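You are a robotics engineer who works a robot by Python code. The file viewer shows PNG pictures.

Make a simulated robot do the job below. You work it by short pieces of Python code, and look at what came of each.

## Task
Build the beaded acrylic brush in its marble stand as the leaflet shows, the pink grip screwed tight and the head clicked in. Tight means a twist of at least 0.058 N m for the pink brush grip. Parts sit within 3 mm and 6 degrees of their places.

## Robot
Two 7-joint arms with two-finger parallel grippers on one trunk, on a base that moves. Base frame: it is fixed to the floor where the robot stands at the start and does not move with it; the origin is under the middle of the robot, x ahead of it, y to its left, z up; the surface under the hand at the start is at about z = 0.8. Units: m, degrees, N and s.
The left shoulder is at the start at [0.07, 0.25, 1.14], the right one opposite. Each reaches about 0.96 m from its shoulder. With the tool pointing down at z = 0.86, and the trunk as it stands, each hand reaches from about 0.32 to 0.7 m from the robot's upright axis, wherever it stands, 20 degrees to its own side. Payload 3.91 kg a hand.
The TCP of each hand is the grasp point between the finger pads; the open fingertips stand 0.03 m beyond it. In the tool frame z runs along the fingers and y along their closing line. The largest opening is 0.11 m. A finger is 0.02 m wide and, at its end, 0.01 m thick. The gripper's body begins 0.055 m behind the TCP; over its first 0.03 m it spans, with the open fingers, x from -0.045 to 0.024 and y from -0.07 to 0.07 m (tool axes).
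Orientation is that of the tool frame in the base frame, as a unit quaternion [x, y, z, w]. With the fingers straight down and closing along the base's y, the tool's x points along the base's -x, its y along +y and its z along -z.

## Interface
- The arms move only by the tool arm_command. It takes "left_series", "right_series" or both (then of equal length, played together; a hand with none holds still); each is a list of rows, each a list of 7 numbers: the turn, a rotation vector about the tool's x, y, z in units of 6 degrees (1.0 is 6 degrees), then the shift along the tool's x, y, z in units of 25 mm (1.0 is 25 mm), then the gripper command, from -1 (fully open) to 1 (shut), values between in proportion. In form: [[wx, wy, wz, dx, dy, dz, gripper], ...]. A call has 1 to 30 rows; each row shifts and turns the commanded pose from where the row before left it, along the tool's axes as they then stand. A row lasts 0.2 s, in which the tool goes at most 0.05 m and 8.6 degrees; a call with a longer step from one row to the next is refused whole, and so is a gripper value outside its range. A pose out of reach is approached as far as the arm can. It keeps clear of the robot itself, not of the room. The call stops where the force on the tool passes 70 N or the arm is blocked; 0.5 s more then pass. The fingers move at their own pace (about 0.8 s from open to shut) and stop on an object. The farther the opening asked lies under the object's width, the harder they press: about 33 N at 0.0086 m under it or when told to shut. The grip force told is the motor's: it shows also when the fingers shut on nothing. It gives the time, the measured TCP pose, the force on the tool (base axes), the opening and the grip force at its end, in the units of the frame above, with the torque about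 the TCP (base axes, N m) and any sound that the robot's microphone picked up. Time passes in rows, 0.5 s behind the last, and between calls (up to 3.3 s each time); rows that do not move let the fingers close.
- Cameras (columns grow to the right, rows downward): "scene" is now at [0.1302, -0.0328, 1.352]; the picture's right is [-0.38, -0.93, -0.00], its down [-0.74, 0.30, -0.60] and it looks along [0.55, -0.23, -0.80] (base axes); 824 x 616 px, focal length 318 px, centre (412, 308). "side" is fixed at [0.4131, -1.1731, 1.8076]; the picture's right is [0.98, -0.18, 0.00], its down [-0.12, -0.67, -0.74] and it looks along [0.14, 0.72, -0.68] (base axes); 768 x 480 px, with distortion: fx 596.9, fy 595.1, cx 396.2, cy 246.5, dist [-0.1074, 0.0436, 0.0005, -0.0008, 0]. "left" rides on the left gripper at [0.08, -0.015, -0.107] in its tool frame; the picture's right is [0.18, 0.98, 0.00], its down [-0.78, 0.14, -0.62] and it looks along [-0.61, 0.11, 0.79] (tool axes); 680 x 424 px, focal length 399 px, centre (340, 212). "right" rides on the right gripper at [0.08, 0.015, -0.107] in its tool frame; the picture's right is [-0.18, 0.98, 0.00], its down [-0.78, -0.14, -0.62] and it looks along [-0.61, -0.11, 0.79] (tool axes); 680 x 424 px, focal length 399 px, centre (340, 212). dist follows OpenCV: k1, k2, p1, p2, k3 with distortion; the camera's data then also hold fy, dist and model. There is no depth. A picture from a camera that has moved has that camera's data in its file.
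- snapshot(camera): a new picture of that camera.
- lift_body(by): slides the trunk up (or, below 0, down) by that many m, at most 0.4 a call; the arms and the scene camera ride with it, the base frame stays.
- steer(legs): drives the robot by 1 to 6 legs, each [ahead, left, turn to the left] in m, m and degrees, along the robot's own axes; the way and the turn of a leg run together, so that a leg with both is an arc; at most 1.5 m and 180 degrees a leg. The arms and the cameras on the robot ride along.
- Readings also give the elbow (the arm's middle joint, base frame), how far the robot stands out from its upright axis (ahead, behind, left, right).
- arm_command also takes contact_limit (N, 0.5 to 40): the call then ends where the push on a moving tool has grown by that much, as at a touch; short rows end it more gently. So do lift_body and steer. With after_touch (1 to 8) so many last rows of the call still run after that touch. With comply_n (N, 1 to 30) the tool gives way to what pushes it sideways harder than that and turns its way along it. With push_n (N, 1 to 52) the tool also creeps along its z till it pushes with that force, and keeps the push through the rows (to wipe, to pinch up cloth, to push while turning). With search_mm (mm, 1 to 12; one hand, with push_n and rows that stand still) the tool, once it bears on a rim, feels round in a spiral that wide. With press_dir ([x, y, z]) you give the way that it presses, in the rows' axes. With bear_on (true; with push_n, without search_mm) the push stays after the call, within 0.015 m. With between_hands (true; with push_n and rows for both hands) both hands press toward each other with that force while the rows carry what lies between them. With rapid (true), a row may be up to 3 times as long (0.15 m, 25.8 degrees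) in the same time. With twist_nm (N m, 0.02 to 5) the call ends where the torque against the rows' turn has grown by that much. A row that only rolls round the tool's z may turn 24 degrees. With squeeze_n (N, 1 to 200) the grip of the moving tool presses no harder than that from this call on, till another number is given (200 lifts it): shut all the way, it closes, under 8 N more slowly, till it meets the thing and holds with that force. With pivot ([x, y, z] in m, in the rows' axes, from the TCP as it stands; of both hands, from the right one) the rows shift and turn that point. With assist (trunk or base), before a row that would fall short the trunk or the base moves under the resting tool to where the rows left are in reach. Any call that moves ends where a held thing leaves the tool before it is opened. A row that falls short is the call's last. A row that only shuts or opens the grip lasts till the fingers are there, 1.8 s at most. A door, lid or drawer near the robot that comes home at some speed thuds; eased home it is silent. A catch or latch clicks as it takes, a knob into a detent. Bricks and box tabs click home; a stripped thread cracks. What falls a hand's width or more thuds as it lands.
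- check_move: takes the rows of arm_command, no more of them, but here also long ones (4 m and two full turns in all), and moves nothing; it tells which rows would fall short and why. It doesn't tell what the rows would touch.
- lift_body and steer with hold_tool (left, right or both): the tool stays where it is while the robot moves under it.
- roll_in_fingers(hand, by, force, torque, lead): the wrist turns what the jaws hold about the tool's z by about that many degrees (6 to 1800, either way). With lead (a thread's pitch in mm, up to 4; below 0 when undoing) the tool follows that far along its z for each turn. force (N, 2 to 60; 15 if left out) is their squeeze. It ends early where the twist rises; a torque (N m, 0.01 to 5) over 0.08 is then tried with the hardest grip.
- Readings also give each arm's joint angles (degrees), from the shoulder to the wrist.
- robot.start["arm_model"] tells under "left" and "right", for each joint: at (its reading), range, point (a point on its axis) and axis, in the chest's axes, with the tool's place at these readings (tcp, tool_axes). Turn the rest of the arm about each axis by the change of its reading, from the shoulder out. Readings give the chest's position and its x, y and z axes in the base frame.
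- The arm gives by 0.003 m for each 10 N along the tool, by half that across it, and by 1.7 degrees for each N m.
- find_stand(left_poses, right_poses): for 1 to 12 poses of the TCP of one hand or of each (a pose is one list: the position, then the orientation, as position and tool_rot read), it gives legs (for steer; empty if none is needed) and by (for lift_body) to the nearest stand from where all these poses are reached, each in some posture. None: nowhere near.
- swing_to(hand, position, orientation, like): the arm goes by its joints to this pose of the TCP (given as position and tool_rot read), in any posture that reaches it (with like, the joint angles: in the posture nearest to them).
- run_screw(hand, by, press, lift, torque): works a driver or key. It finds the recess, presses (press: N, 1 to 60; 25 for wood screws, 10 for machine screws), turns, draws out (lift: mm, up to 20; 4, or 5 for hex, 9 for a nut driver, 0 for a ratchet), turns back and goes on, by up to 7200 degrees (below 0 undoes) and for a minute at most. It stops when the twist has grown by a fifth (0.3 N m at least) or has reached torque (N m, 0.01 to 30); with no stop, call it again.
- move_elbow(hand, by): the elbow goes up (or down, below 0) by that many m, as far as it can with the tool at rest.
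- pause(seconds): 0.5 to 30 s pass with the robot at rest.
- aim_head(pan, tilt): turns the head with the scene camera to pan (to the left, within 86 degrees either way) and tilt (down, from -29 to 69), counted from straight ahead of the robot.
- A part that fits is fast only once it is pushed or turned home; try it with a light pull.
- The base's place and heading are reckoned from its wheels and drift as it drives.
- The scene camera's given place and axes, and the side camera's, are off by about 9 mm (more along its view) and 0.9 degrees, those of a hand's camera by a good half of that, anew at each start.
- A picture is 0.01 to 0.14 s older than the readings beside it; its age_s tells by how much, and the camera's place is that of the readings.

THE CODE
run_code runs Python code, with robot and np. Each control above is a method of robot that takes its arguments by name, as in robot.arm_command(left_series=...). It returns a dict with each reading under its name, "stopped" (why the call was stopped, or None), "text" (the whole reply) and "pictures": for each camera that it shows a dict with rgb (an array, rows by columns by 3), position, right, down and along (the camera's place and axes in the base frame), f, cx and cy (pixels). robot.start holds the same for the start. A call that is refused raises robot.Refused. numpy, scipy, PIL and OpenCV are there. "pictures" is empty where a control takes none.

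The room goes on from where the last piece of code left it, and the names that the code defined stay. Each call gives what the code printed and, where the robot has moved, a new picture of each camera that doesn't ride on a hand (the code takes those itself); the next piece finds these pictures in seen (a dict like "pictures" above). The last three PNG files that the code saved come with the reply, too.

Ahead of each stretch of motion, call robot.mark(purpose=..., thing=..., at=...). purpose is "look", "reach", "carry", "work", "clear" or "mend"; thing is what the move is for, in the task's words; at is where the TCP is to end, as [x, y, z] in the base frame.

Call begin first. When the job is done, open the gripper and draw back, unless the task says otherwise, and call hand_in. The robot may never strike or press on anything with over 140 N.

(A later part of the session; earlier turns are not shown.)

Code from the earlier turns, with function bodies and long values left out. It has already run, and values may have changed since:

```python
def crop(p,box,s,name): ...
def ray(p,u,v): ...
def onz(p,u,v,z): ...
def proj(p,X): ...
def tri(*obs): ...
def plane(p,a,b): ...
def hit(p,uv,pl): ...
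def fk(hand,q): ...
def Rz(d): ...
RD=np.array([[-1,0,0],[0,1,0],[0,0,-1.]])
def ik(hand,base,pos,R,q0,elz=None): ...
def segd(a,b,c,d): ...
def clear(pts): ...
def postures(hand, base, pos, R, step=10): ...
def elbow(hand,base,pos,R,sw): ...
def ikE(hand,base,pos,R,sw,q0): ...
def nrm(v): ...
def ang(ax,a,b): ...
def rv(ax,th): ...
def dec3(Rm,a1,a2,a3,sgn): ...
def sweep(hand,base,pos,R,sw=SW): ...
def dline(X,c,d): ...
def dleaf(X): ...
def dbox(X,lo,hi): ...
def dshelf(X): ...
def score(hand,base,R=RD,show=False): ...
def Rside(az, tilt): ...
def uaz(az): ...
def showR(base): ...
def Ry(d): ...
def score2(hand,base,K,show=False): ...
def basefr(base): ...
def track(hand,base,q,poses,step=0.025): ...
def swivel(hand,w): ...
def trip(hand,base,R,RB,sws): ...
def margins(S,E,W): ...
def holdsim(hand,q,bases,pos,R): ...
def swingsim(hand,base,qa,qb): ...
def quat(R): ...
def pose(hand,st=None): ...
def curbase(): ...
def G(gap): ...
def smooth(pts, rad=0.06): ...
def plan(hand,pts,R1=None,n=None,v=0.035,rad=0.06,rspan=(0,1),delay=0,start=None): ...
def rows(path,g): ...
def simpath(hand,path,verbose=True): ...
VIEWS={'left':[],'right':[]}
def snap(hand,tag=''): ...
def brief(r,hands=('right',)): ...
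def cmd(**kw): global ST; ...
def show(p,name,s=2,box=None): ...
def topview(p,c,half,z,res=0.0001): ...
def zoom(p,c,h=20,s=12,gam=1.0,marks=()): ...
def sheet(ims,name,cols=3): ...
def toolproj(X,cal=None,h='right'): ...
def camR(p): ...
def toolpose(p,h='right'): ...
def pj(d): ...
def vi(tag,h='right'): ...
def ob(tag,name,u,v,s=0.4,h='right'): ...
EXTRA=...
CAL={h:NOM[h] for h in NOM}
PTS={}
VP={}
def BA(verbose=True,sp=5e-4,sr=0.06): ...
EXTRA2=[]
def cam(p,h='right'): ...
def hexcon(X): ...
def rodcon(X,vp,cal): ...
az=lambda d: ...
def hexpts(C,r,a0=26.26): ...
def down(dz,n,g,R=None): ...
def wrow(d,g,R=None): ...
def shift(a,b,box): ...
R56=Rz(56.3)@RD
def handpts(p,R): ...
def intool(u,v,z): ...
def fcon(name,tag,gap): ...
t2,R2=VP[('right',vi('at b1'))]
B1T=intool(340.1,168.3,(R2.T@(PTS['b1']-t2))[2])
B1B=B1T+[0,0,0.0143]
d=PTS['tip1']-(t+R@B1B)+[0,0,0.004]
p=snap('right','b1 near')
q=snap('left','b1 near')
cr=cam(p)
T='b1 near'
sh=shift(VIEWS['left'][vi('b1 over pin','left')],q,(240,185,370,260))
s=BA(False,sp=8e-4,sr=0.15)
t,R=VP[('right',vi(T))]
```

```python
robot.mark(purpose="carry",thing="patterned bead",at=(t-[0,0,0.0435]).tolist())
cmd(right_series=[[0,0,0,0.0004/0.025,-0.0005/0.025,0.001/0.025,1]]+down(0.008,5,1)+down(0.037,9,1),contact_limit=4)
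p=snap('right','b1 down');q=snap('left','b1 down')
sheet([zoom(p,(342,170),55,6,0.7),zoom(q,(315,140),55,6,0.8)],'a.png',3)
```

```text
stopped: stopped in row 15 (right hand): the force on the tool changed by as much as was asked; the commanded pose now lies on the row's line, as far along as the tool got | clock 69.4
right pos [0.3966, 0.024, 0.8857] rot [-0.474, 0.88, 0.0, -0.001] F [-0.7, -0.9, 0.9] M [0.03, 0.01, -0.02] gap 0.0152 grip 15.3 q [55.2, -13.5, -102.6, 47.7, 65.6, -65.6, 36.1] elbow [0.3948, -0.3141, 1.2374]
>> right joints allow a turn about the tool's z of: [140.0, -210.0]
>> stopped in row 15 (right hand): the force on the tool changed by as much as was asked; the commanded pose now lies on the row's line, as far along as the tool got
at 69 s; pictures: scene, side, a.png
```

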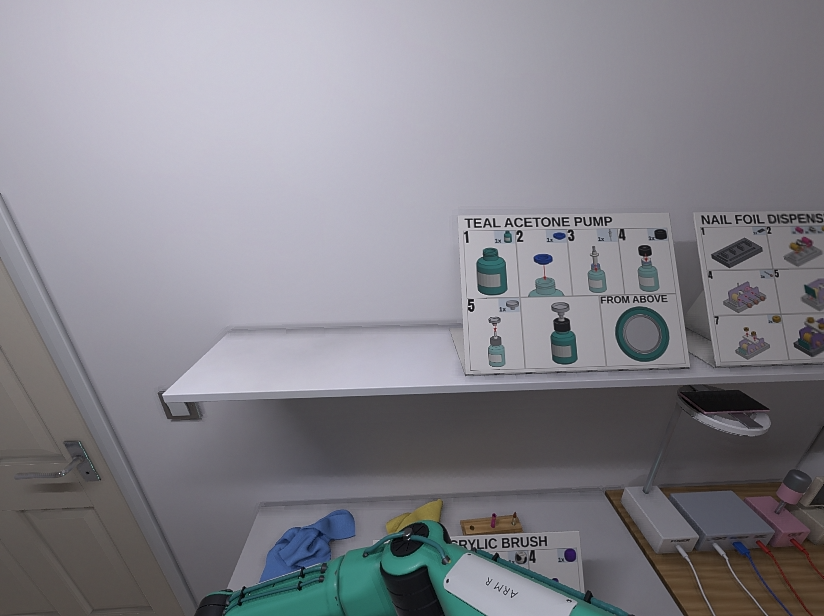

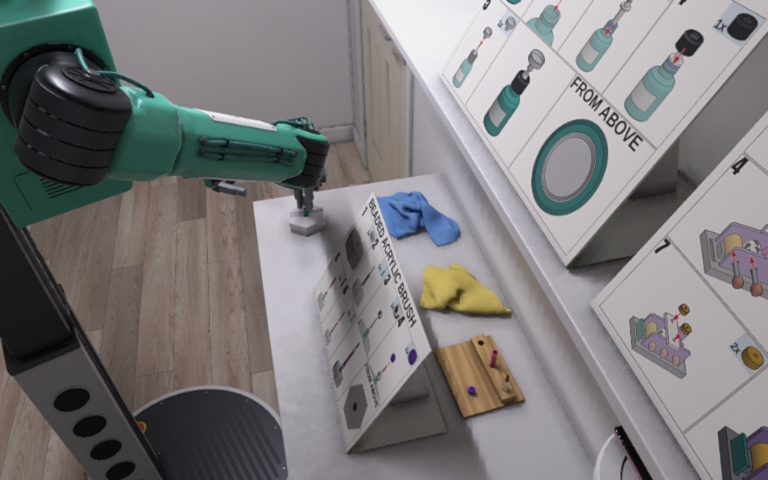

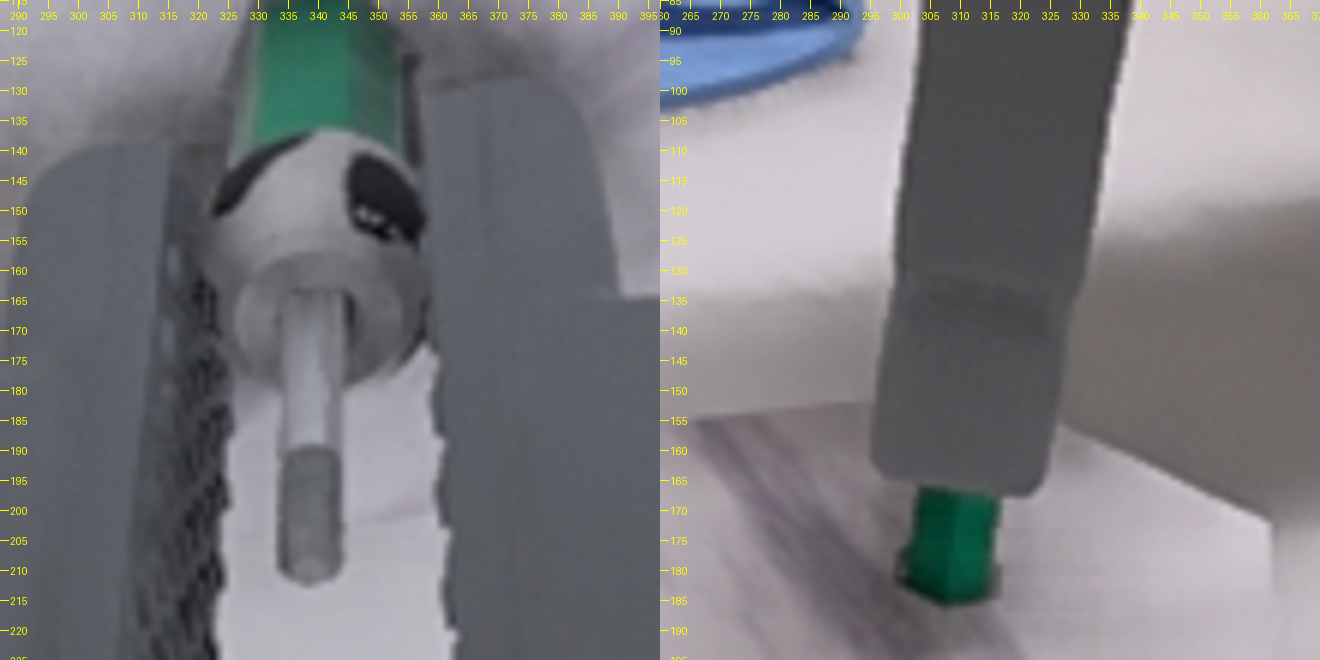

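```python
p0,_=pose('right');b2=PTS['b2']
pr=plan('right',[np.r_[p0[:2],0.945],(0.61,-0.03,0.94),(0.70,-0.14,0.935),(0.695,-0.38,0.915),(0.675,-0.51,0.905),(b2[0],b2[1]+0.004,0.872)],R56,rad=0.035,n=29)
simpath('right',pr)
robot.mark(purpose="clear",thing="patterned bead",at=[p0[0],p0[1],0.945])
cmd(right_series=[[0,0,0,0,0,0,G(0.032)]])
robot.mark(purpose="reach",thing="purple bead",at=pr[-1][0].tolist())
cmd(right_series=rows(pr,G(0.032))+[[0,0,0,0,0,0,G(0.032)]])
p=snap('right','over b2');show(p,'r.png');q=snap('left','b1 on');show(q,'l.png',5,(240,70,400,260))
sheet([zoom(p,(342,118),28,16,0.6)],'a.png')
```

```text
right 29 rows; end q [ 53.  52. -95.  69.  79. -50. -12.] elbow [ 0.456 -0.737  1.301] swivel 71; arm-leaflet 0.035 arm-shelf 0.070 hand-leaflet 0.027 hand-shelf/wall 0.033 err 0.0000
stopped: None | clock 70.0
right pos [0.3962, 0.0244, 0.8853] rot [-0.473, 0.881, 0.0, -0.001] F [-0.4, -0.2, 0.3] M [0.02, 0.0, -0.01] gap 0.0322 grip 0.1 q [55.1, -13.6, -102.6, 47.4, 65.7, -65.7, 36.0] elbow [0.3897, -0.3121, 1.2369]
>> right joints allow a turn about the tool's z of: [140.0, -210.0]
stopped: None | clock 76.9
right pos [0.6703, -0.5507, 0.8703] rot [-0.474, 0.881, 0.003, 0.003] F [-0.2, -0.3, 0.7] M [-0.01, 0.01, 0.02] gap 0.0322 grip 0.0 q [52.1, 52.1, -93.5, 69.0, 78.1, -50.4, -12.2] elbow [0.452, -0.737, 1.2989]
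>> right joints allow a turn about the tool's z of: [180.0, -160.0]
at 77 s; pictures: scene, side, r.png, l.png, a.png
```

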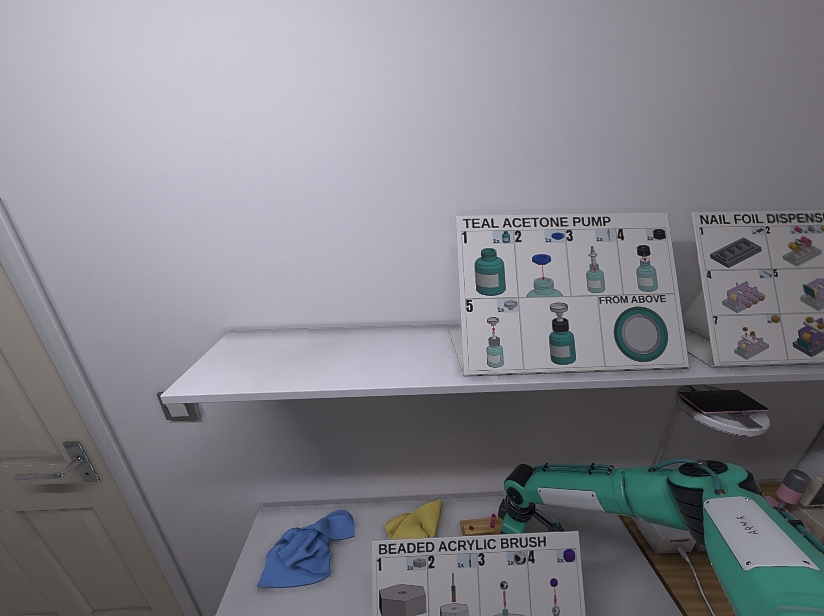

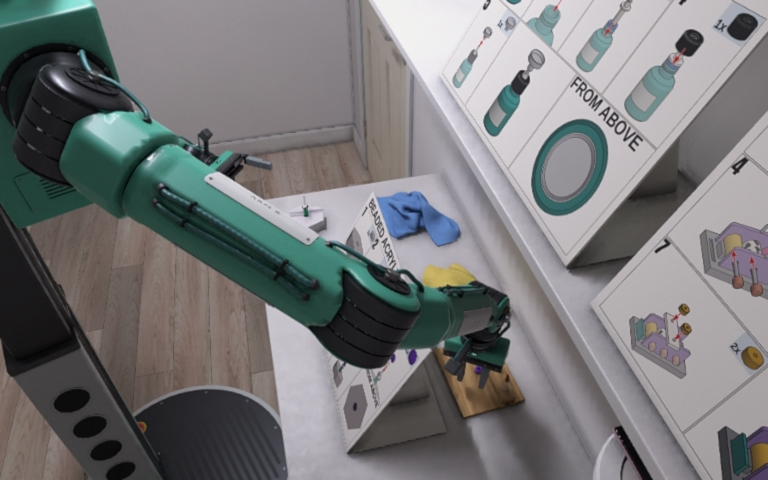

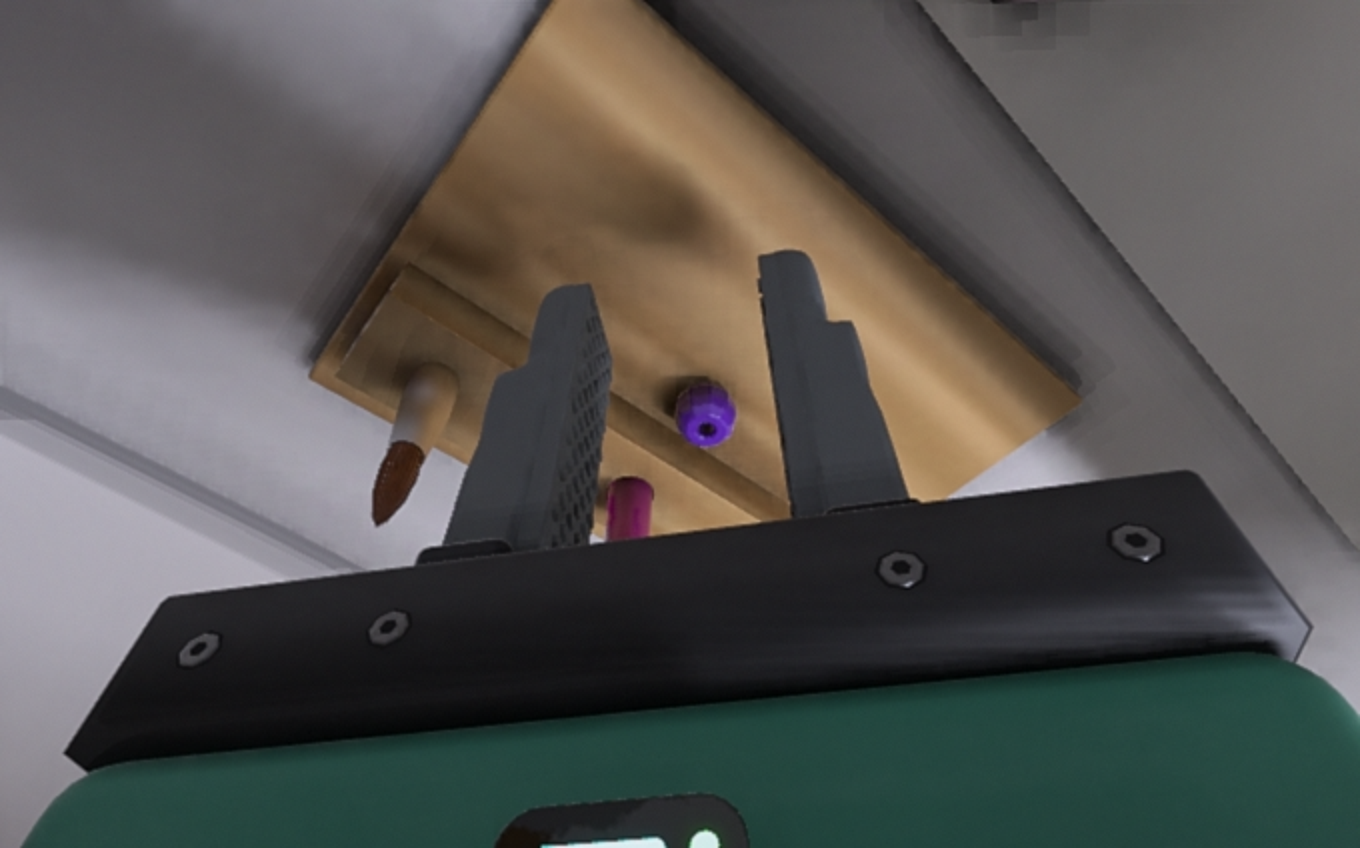

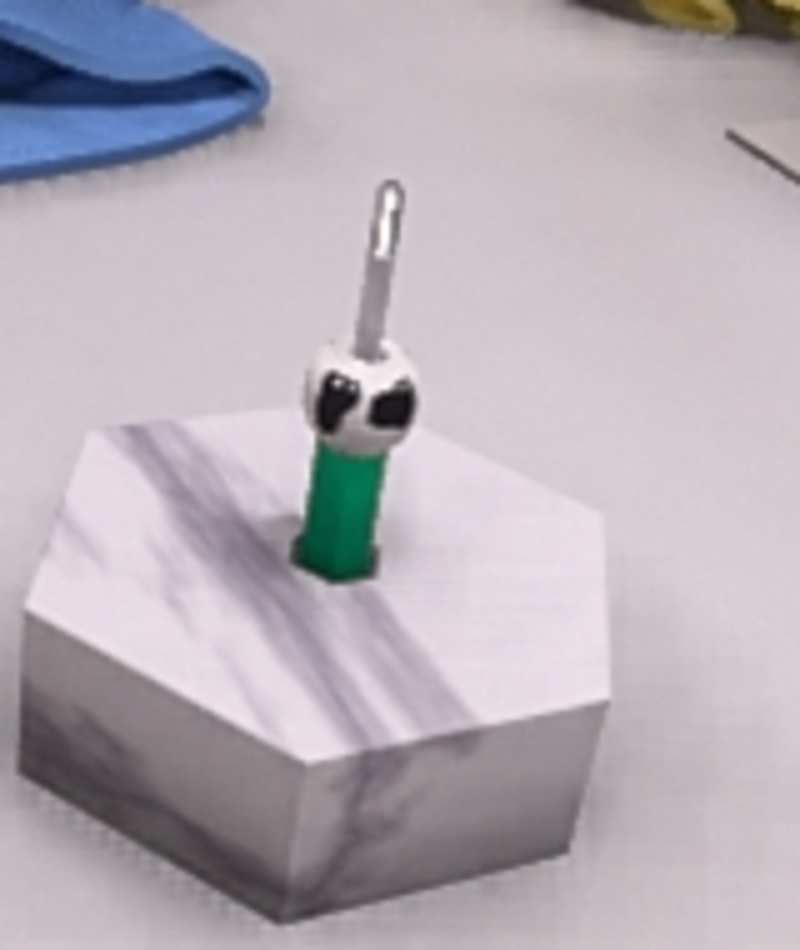

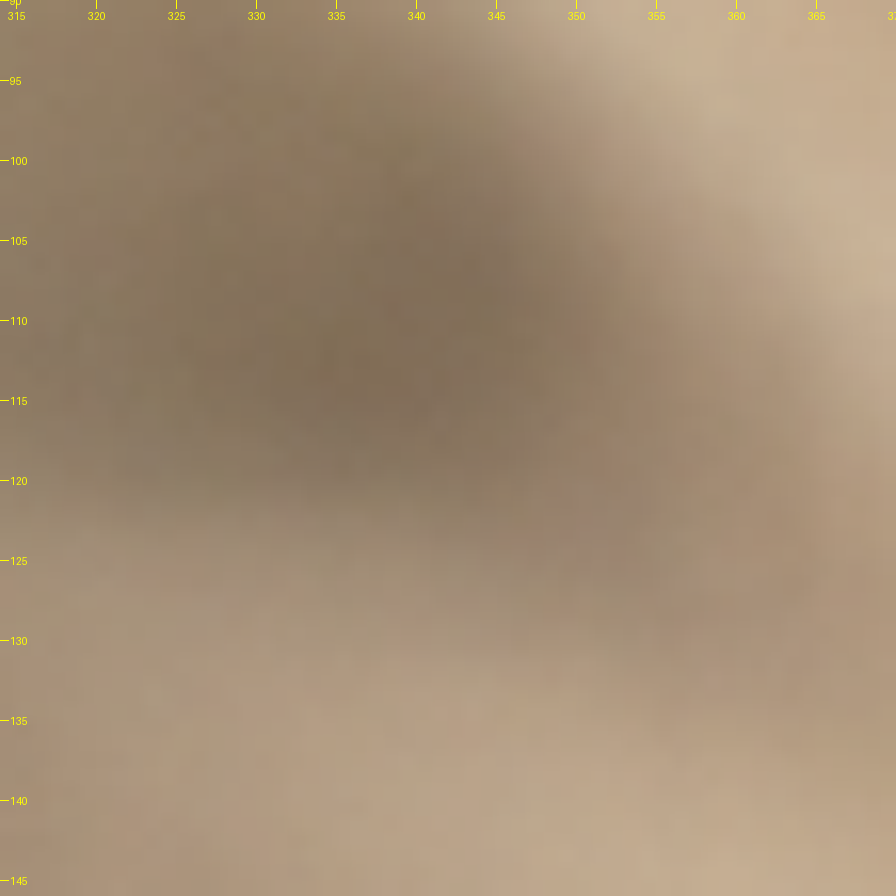

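```python
p2=snap('right','over b2 again')
print('still?',shift(p,p2,(330,185,375,230)))
c=cam(p)
sheet([zoom(p,(353,207),22,20,0.6)],'a.png')
sheet([zoom(p,cc,14,12,0.6,[proj(c,PTS[n])]) for cc,n in[((156,189),'trayB'),((540,200),'trayD'),((203,140),'rackC'),((190,258),'head0')]],'b.png',4)
print(onz(c,354,214.5,0.821),PTS['b2'],PTS['rackT'],PTS['rackC'],PTS['pink0'])
crop(seen['side'],(420,300,540,430),6,'c.png')
```

```text
still? [-0.0057  0.0096]
[ 0.6982 -0.5134  0.821 ] [ 0.6719 -0.5567  0.8212] [ 0.7036 -0.4346  0.8232] [ 0.7227 -0.5936  0.8232] [ 0.7274 -0.512   0.8671]
at 77 s; pictures: a.png, b.png, c.png
```

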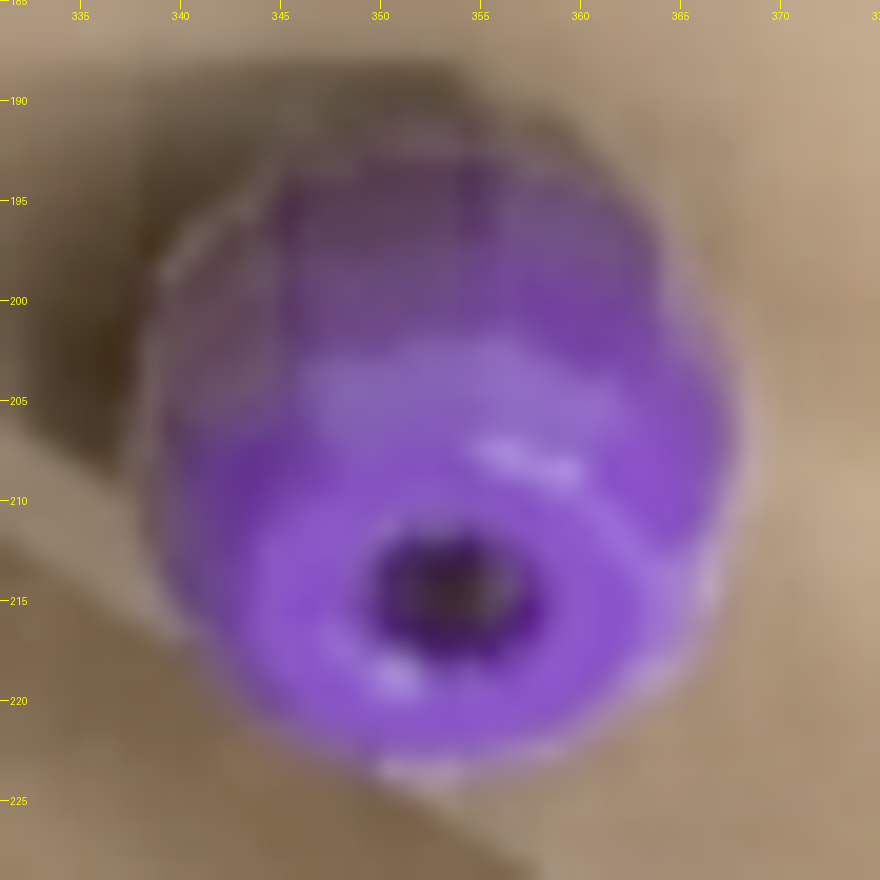

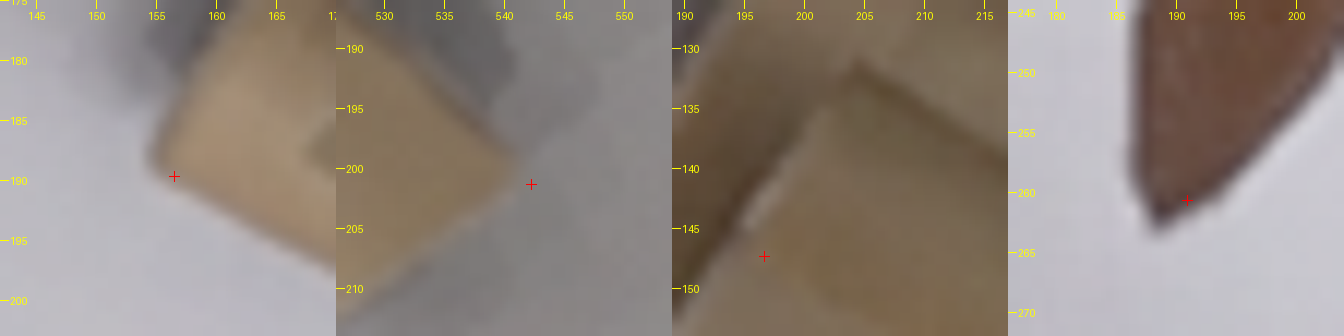

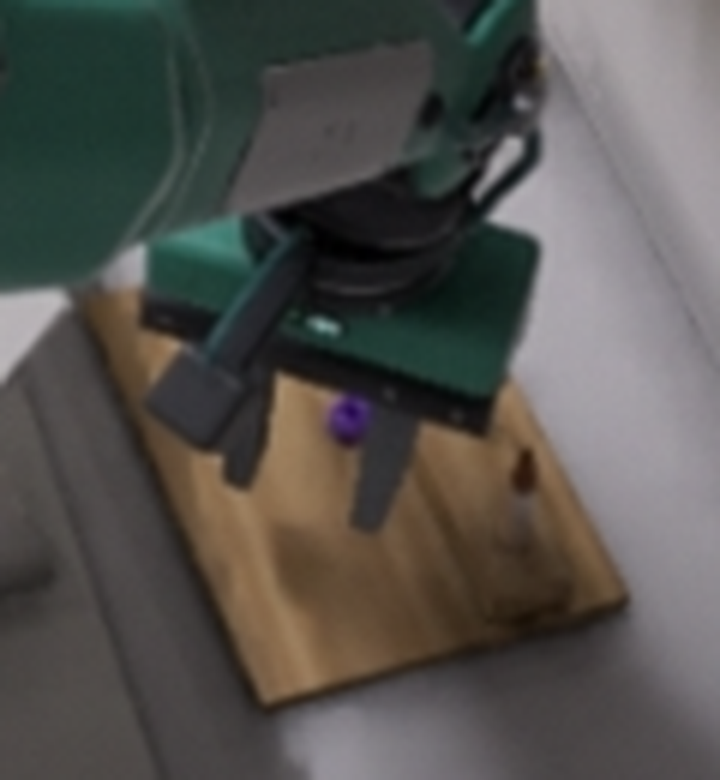

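```python
T='over b2'
for n,u,v,s_ in[('trayB',154.8,189.2,.6),('trayD',541,200.5,.8),('rackC',194.3,146,1),('head0',188.6,262.6,1),('b2n',353.6,215,.3)]: ob(T,n,u,v,s_)
PTS['b2n']=onz(c,353.6,215,0.821)
EXTRA.append(lambda X:[(X['b2n'][2]-X['b2'][2])/2e-4])
s=BA(False,sp=8e-4,sr=0.15);print(2*s.cost,len(s.fun)-len(s.x),PTS['b2n'])
t,R=VP[('right',vi(T))];R7=Rz(6.5)@RD
e=nrm(PTS['rackT']-PTS['rackC']);print('to rack',np.cross(e,PTS['b2n']-PTS['rackC'])[2])
g=np.r_[PTS['b2n'][:2],PTS['b2n'][2]-0.011+0.03]+R7[:,0]*0.002
pr=plan('right',[g+[0,0,0.024]],R7,start=(t,R),n=10)
simpath('right',pr)
robot.mark(purpose="reach",thing="purple bead",at=pr[-1][0].tolist())
cmd(right_series=rows(pr,G(0.028))+[[0,0,0,0,0,0,G(0.028)]])
p=snap('right','over b2n');show(p,'r.png')
c=cam(p);sheet([zoom(p,proj(c,PTS['b2n']),28,14,0.6,[proj(c,PTS['b2n'])]),zoom(p,proj(c,PTS['pink0']),28,14,0.6,[proj(c,PTS['pink0'])])],'a.png')
```

```text
85.87429649554862 160 [ 0.6983 -0.5128  0.8211]
to rack 0.014745555612461578
right 10 rows; end q [ 52.  45. -90.  61.  78. -53.  36.] elbow [ 0.466 -0.698  1.278] swivel 77; arm-leaflet 0.034 arm-shelf 0.113 hand-leaflet 0.032 hand-shelf/wall 0.085 err 0.0000
stopped: None | clock 79.3
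right pos [0.6967, -0.5126, 0.8621] rot [-0.053, 0.999, -0.002, -0.003] F [0.2, 1.1, 0.2] M [0.01, 0.01, 0.0] gap 0.0282 grip 0.1 q [51.8, 45.3, -89.8, 61.3, 77.6, -53.8, 36.3] elbow [0.4665, -0.6973, 1.2779]
>> right joints allow a turn about the tool's z of: [140.0, -210.0]
at 79 s; pictures: scene, side, r.png, a.png
```

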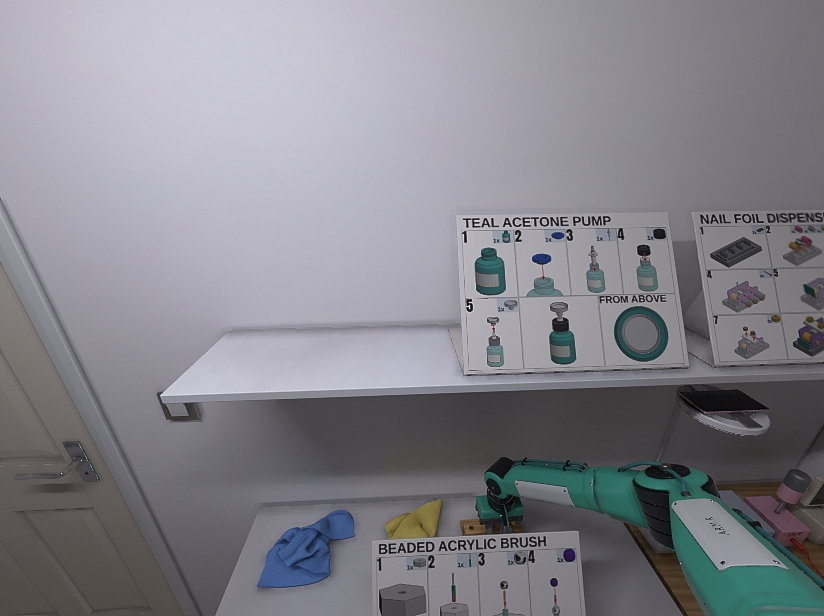

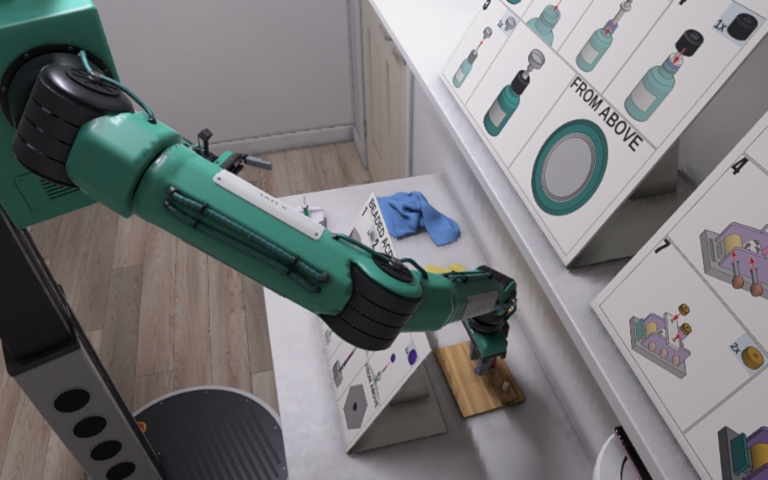

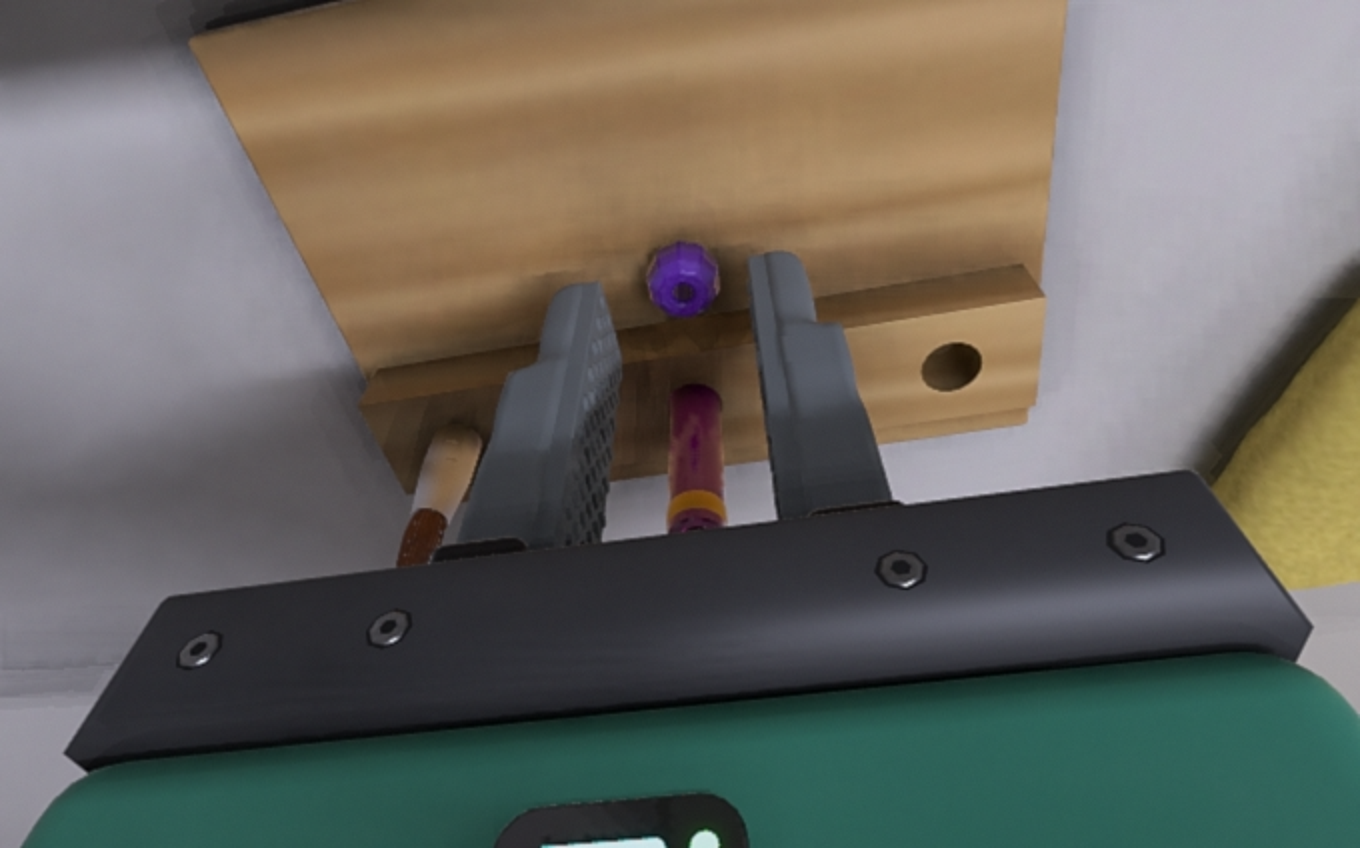

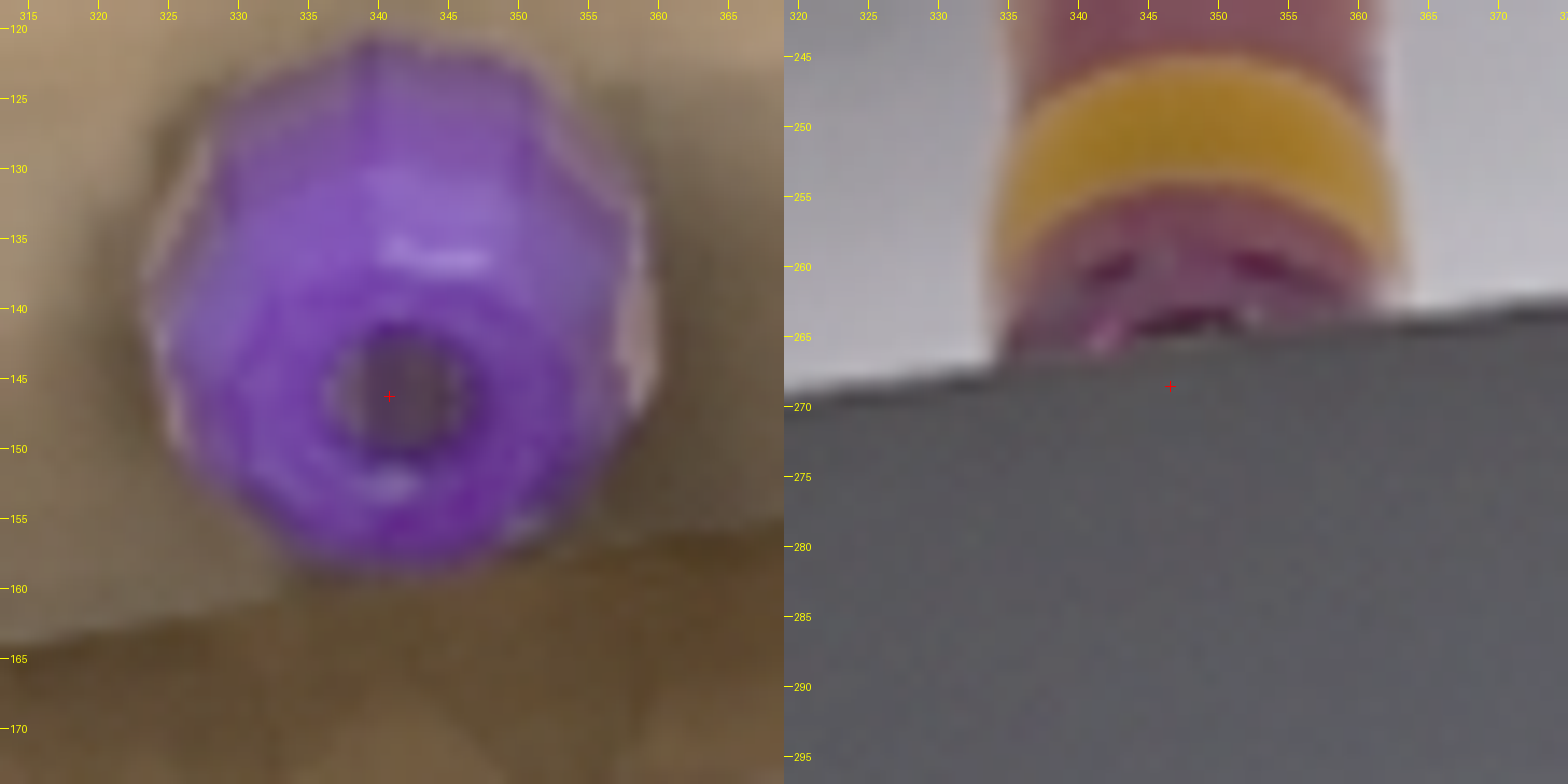

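```python
T='over b2n'
for n,u,v,s_ in[('b2n',341.8,146.2,.3),('rackT',522.3,148,1),('rackB',511.3,132,1),('rackC',180,203,1.2),('trayA',513.5,211.5,1)]: ob(T,n,u,v,s_)
s=BA(False,sp=8e-4,sr=0.15);print(2*s.cost,len(s.fun)-len(s.x),PTS['b2n'],PTS['trayA'])
t,R=VP[('right',vi(T))];print(R.T@(PTS['b2n']-t),R[:,2])
g=np.r_[PTS['b2n'][:2],PTS['trayA'][2]+0.0028+0.03]+R7[:,0]*0.002;d=g-t;print(d)
robot.mark(purpose="reach",thing="purple bead",at=g.tolist())
cmd(right_series=[wrow([d[0]*.6,d[1]*.6,d[2]*.25],G(0.026)),wrow([d[0]*.4,d[1]*.4,d[2]*.4],G(0.024)),wrow([0,0,d[2]*.25],G(0.022)),wrow([0,0,d[2]*.1],G(0.022)),wrow([0,0,0],G(0.022))])
p=snap('right','at b2');c=cam(p);print(c['t'],g)
sheet([zoom(p,(340,160),40,12,0.6,[(*toolproj([-0.002,0,z],CAL['right']),'cyan') for z in(0.0185,0.0255)])],'a.png')
```

```text
88.6696472902709 170 [ 0.6982 -0.513   0.8214] [ 0.7519 -0.4243  0.807 ]
[-0.0026 -0.0001  0.0427] [-0.0045 -0.0044 -1.    ]
[ 0.0004 -0.0002 -0.0242]
stopped: None | clock 80.8
right pos [0.6982, -0.514, 0.8388] rot [-0.054, 0.999, -0.001, 0.001] F [0.2, -0.9, 0.4] M [-0.02, 0.02, 0.03] gap 0.022 grip 0.1 q [50.4, 42.5, -90.6, 56.0, 79.0, -51.1, 33.9] elbow [0.4621, -0.6827, 1.2654]
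>> right joints allow a turn about the tool's z of: [140.0, -200.0]
[ 0.6985 -0.5138  0.839 ] [ 0.6962 -0.5133  0.8398]
at 81 s; pictures: scene, side, a.png
```

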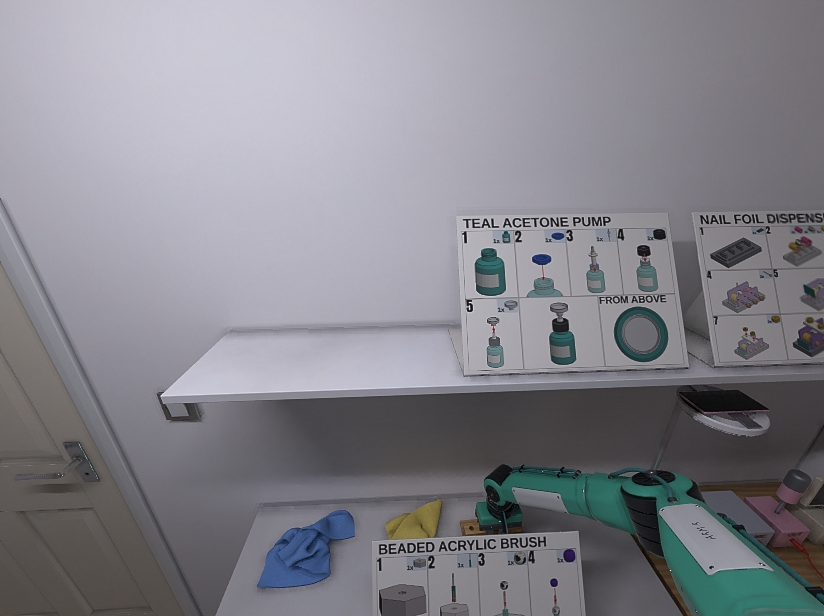

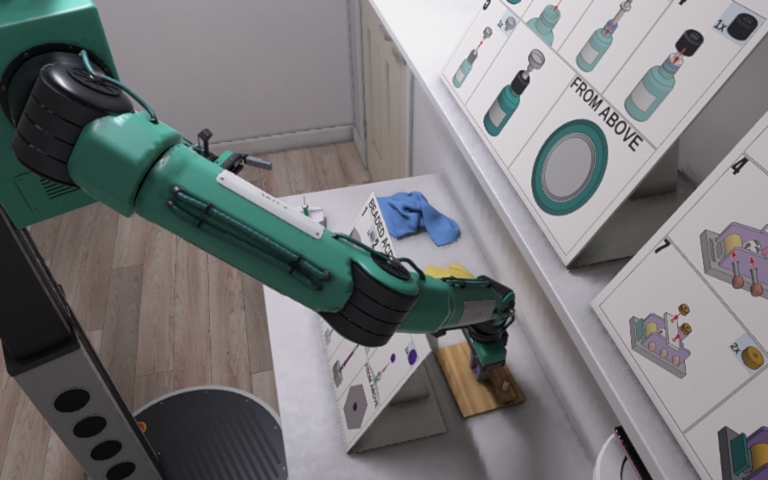

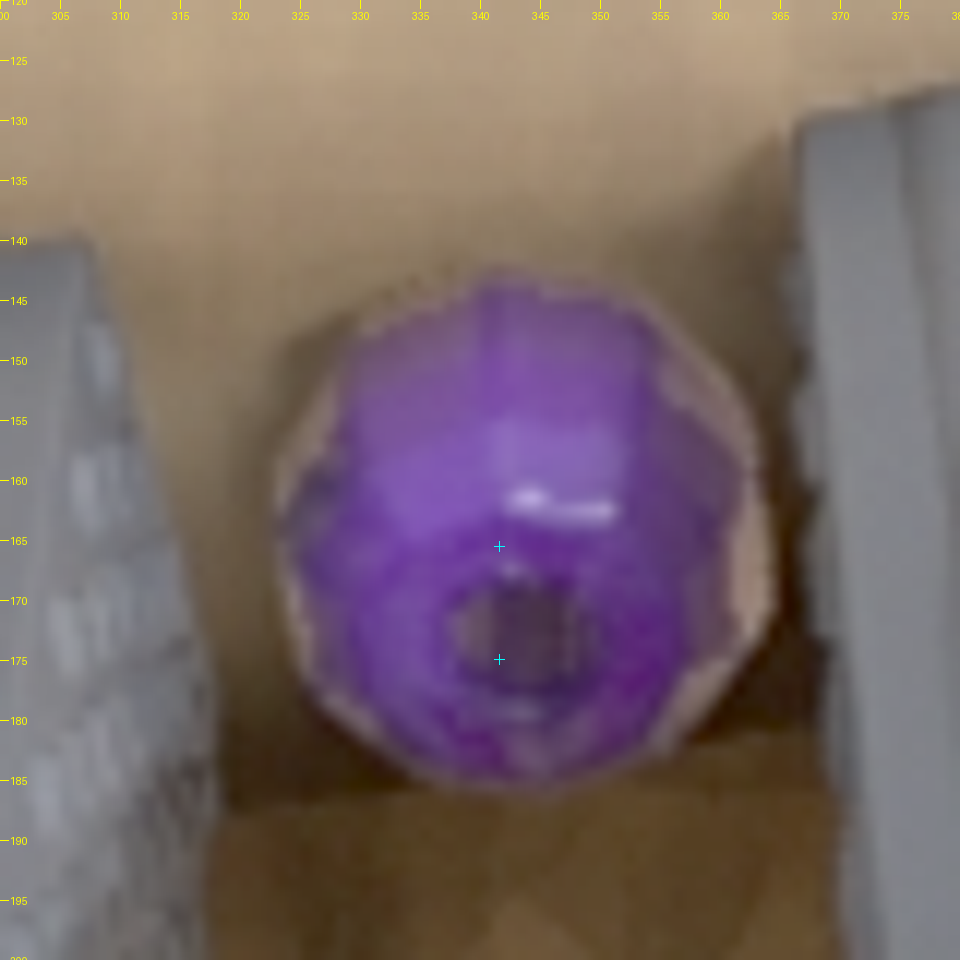

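```python
pa=p
cmd(right_series=[[0,0,0,0,0.0008/0.025,0,G(0.022)],[0,0,0,0,0,0,G(0.022)],[0,0,0,0,0,0,1]],squeeze_n=16)
p=snap('right','b2 gripped');c=cam(p)
sheet([zoom(p,(340,160),40,12,0.6,[(*toolproj([-0.001,0,z],CAL['right']),'cyan') for z in(0.0185,0.0255)])],'a.png')
sheet([zoom(pa,proj(cam(pa),PTS[n]),14,12,0.7,[proj(cam(pa),PTS[n])]) for n in('rackT','rackB','rackC','trayA')],'b.png',4)
```

```text
stopped: None | clock 81.7
right pos [0.6972, -0.5135, 0.8388] rot [-0.054, 0.999, -0.002, 0.0] F [-0.4, 0.1, 0.3] M [0.0, 0.02, 0.0] gap 0.0153 grip 11.2 q [50.5, 42.4, -90.7, 56.0, 79.0, -51.2, 34.0] elbow [0.4592, -0.684, 1.2632]
>> right joints allow a turn about the tool's z of: [140.0, -200.0]
at 82 s; pictures: scene, side, a.png, b.png
```

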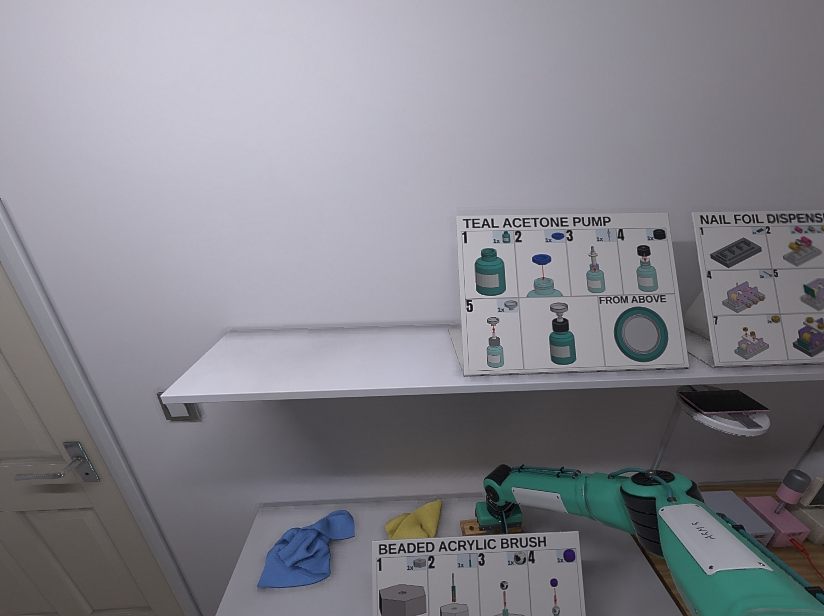

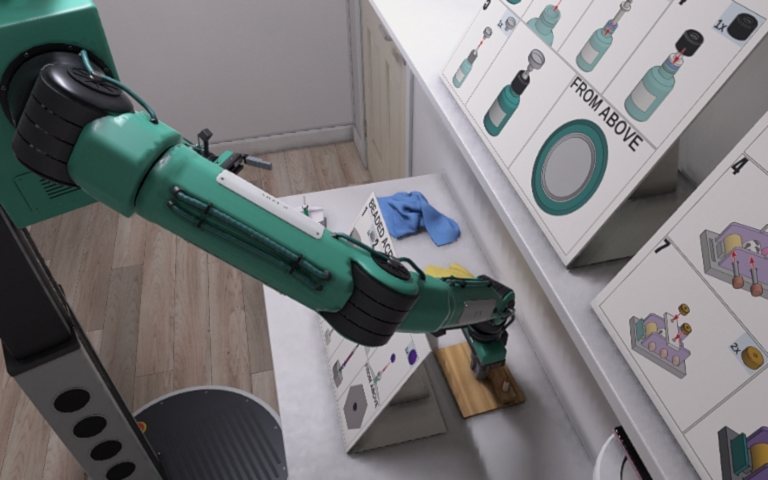

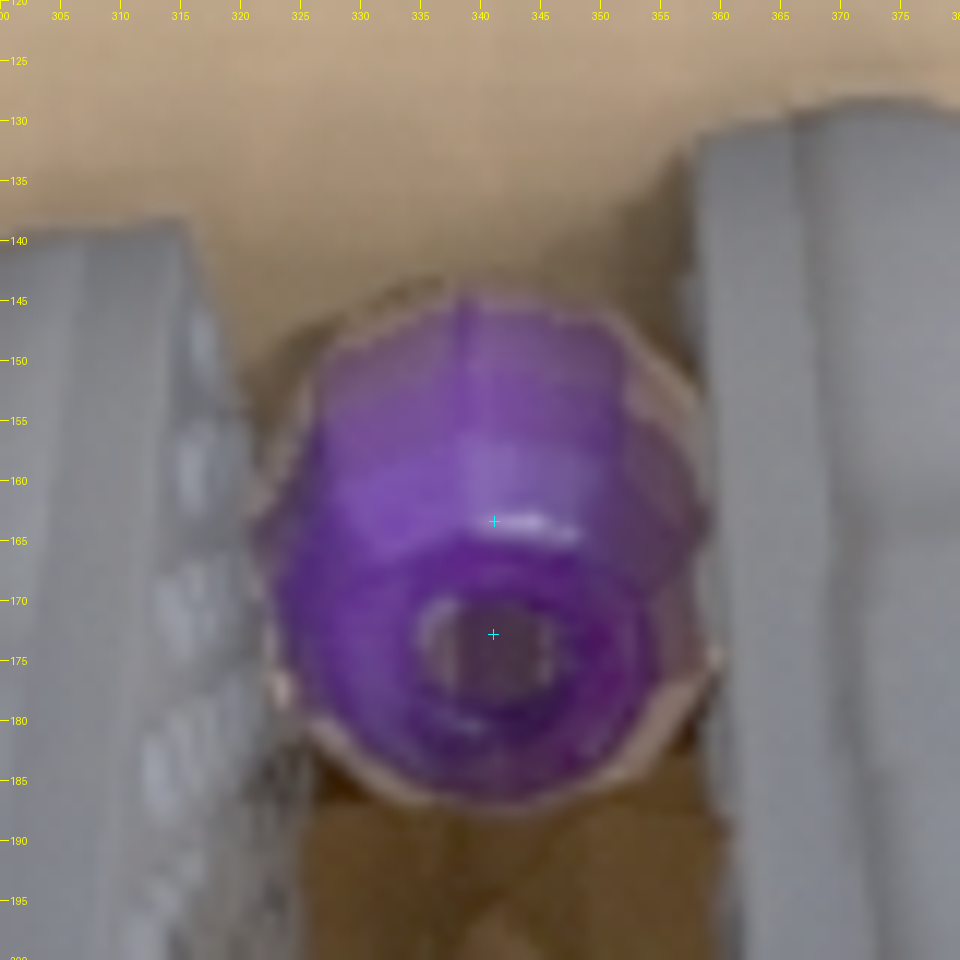

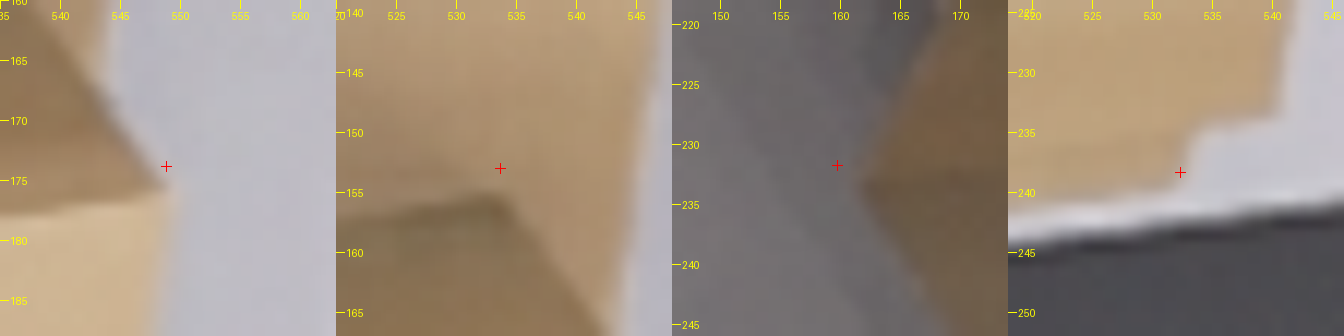

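```python
for n,u,v,s_ in[('b2n',343.6,173.3,.3),('rackT',549.8,175.7,.5),('rackB',533.7,154.8,.5),('rackC',161,233.2,.6),('trayA',532.6,239.5,.6)]: ob('at b2',n,u,v,s_)
s=BA(False,sp=8e-4,sr=0.15);print(2*s.cost,len(s.fun)-len(s.x),PTS['b2n'])
t,R=VP[('right',vi('at b2'))];zb=(R.T@(PTS['b2n']-t));print(zb)
B2T=intool(341,174.5,zb[2]);B2B=B2T+[0,0,PTS['b2n'][2]-PTS['trayA'][2]];print(B2T,B2B)
p0,_=pose('right');tg=PTS['tip1']-R56@B2B+[0,0,0.024]
pr=plan('right',[p0+[0,0,0.08],(0.705,-0.39,0.925),(0.70,-0.14,0.935),(0.61,-0.035,0.945),tg+[0.06,-0.01,0],tg],R56,rad=0.035,n=27,rspan=(0.08,0.4))
simpath('right',pr)
robot.mark(purpose="carry",thing="purple bead",at=tg.tolist())
cmd(right_series=rows(pr,1)+[[0,0,0,0,0,0,1]]*2)
p=snap('right','b2 over pin');q=snap('left','b2 over pin');show(p,'r.png')
sheet([zoom(p,(342,125),14,17,0.8),zoom(p,(340,172),14,17,0.6),zoom(q,(319,110),14,17,0.8),zoom(q,(314,68),14,17,.8),zoom(q,(338,70),14,17,.8),zoom(p,(343,102),14,17,0.8)],'a.png',3)
cr=cam(p);sheet([zoom(p,proj(cr,PTS[n]),14,12,0.8,[proj(cr,PTS[n])]) for n in('V326','V266','V146')],'b.png',4)
```

```text
91.48201613345309 180 [ 0.6983 -0.513   0.8215]
[-0.0006  0.001   0.0173]
[-0.001  -0.0001  0.0173] [-0.001  -0.0001  0.0318]
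right 27 rows; end q [  61.  -10. -101.   59.   67.  -71.   42.] elbow [ 0.426 -0.324  1.268] swivel 99; arm-leaflet 0.035 arm-shelf 0.066 hand-leaflet 0.024 hand-shelf/wall 0.032 err 0.0000
stopped: None | clock 88.2
right pos [0.3944, 0.0235, 0.9513] rot [-0.472, 0.882, -0.001, 0.0] F [0.3, 0.4, -0.2] M [0.03, 0.0, -0.01] gap 0.0152 grip 16.0 q [61.3, -9.5, -101.4, 60.4, 67.2, -71.4, 42.7] elbow [0.4269, -0.3278, 1.2696]
>> right joints allow a turn about the tool's z of: [140.0, -210.0]
at 88 s; pictures: scene, side, r.png, a.png, b.png
```

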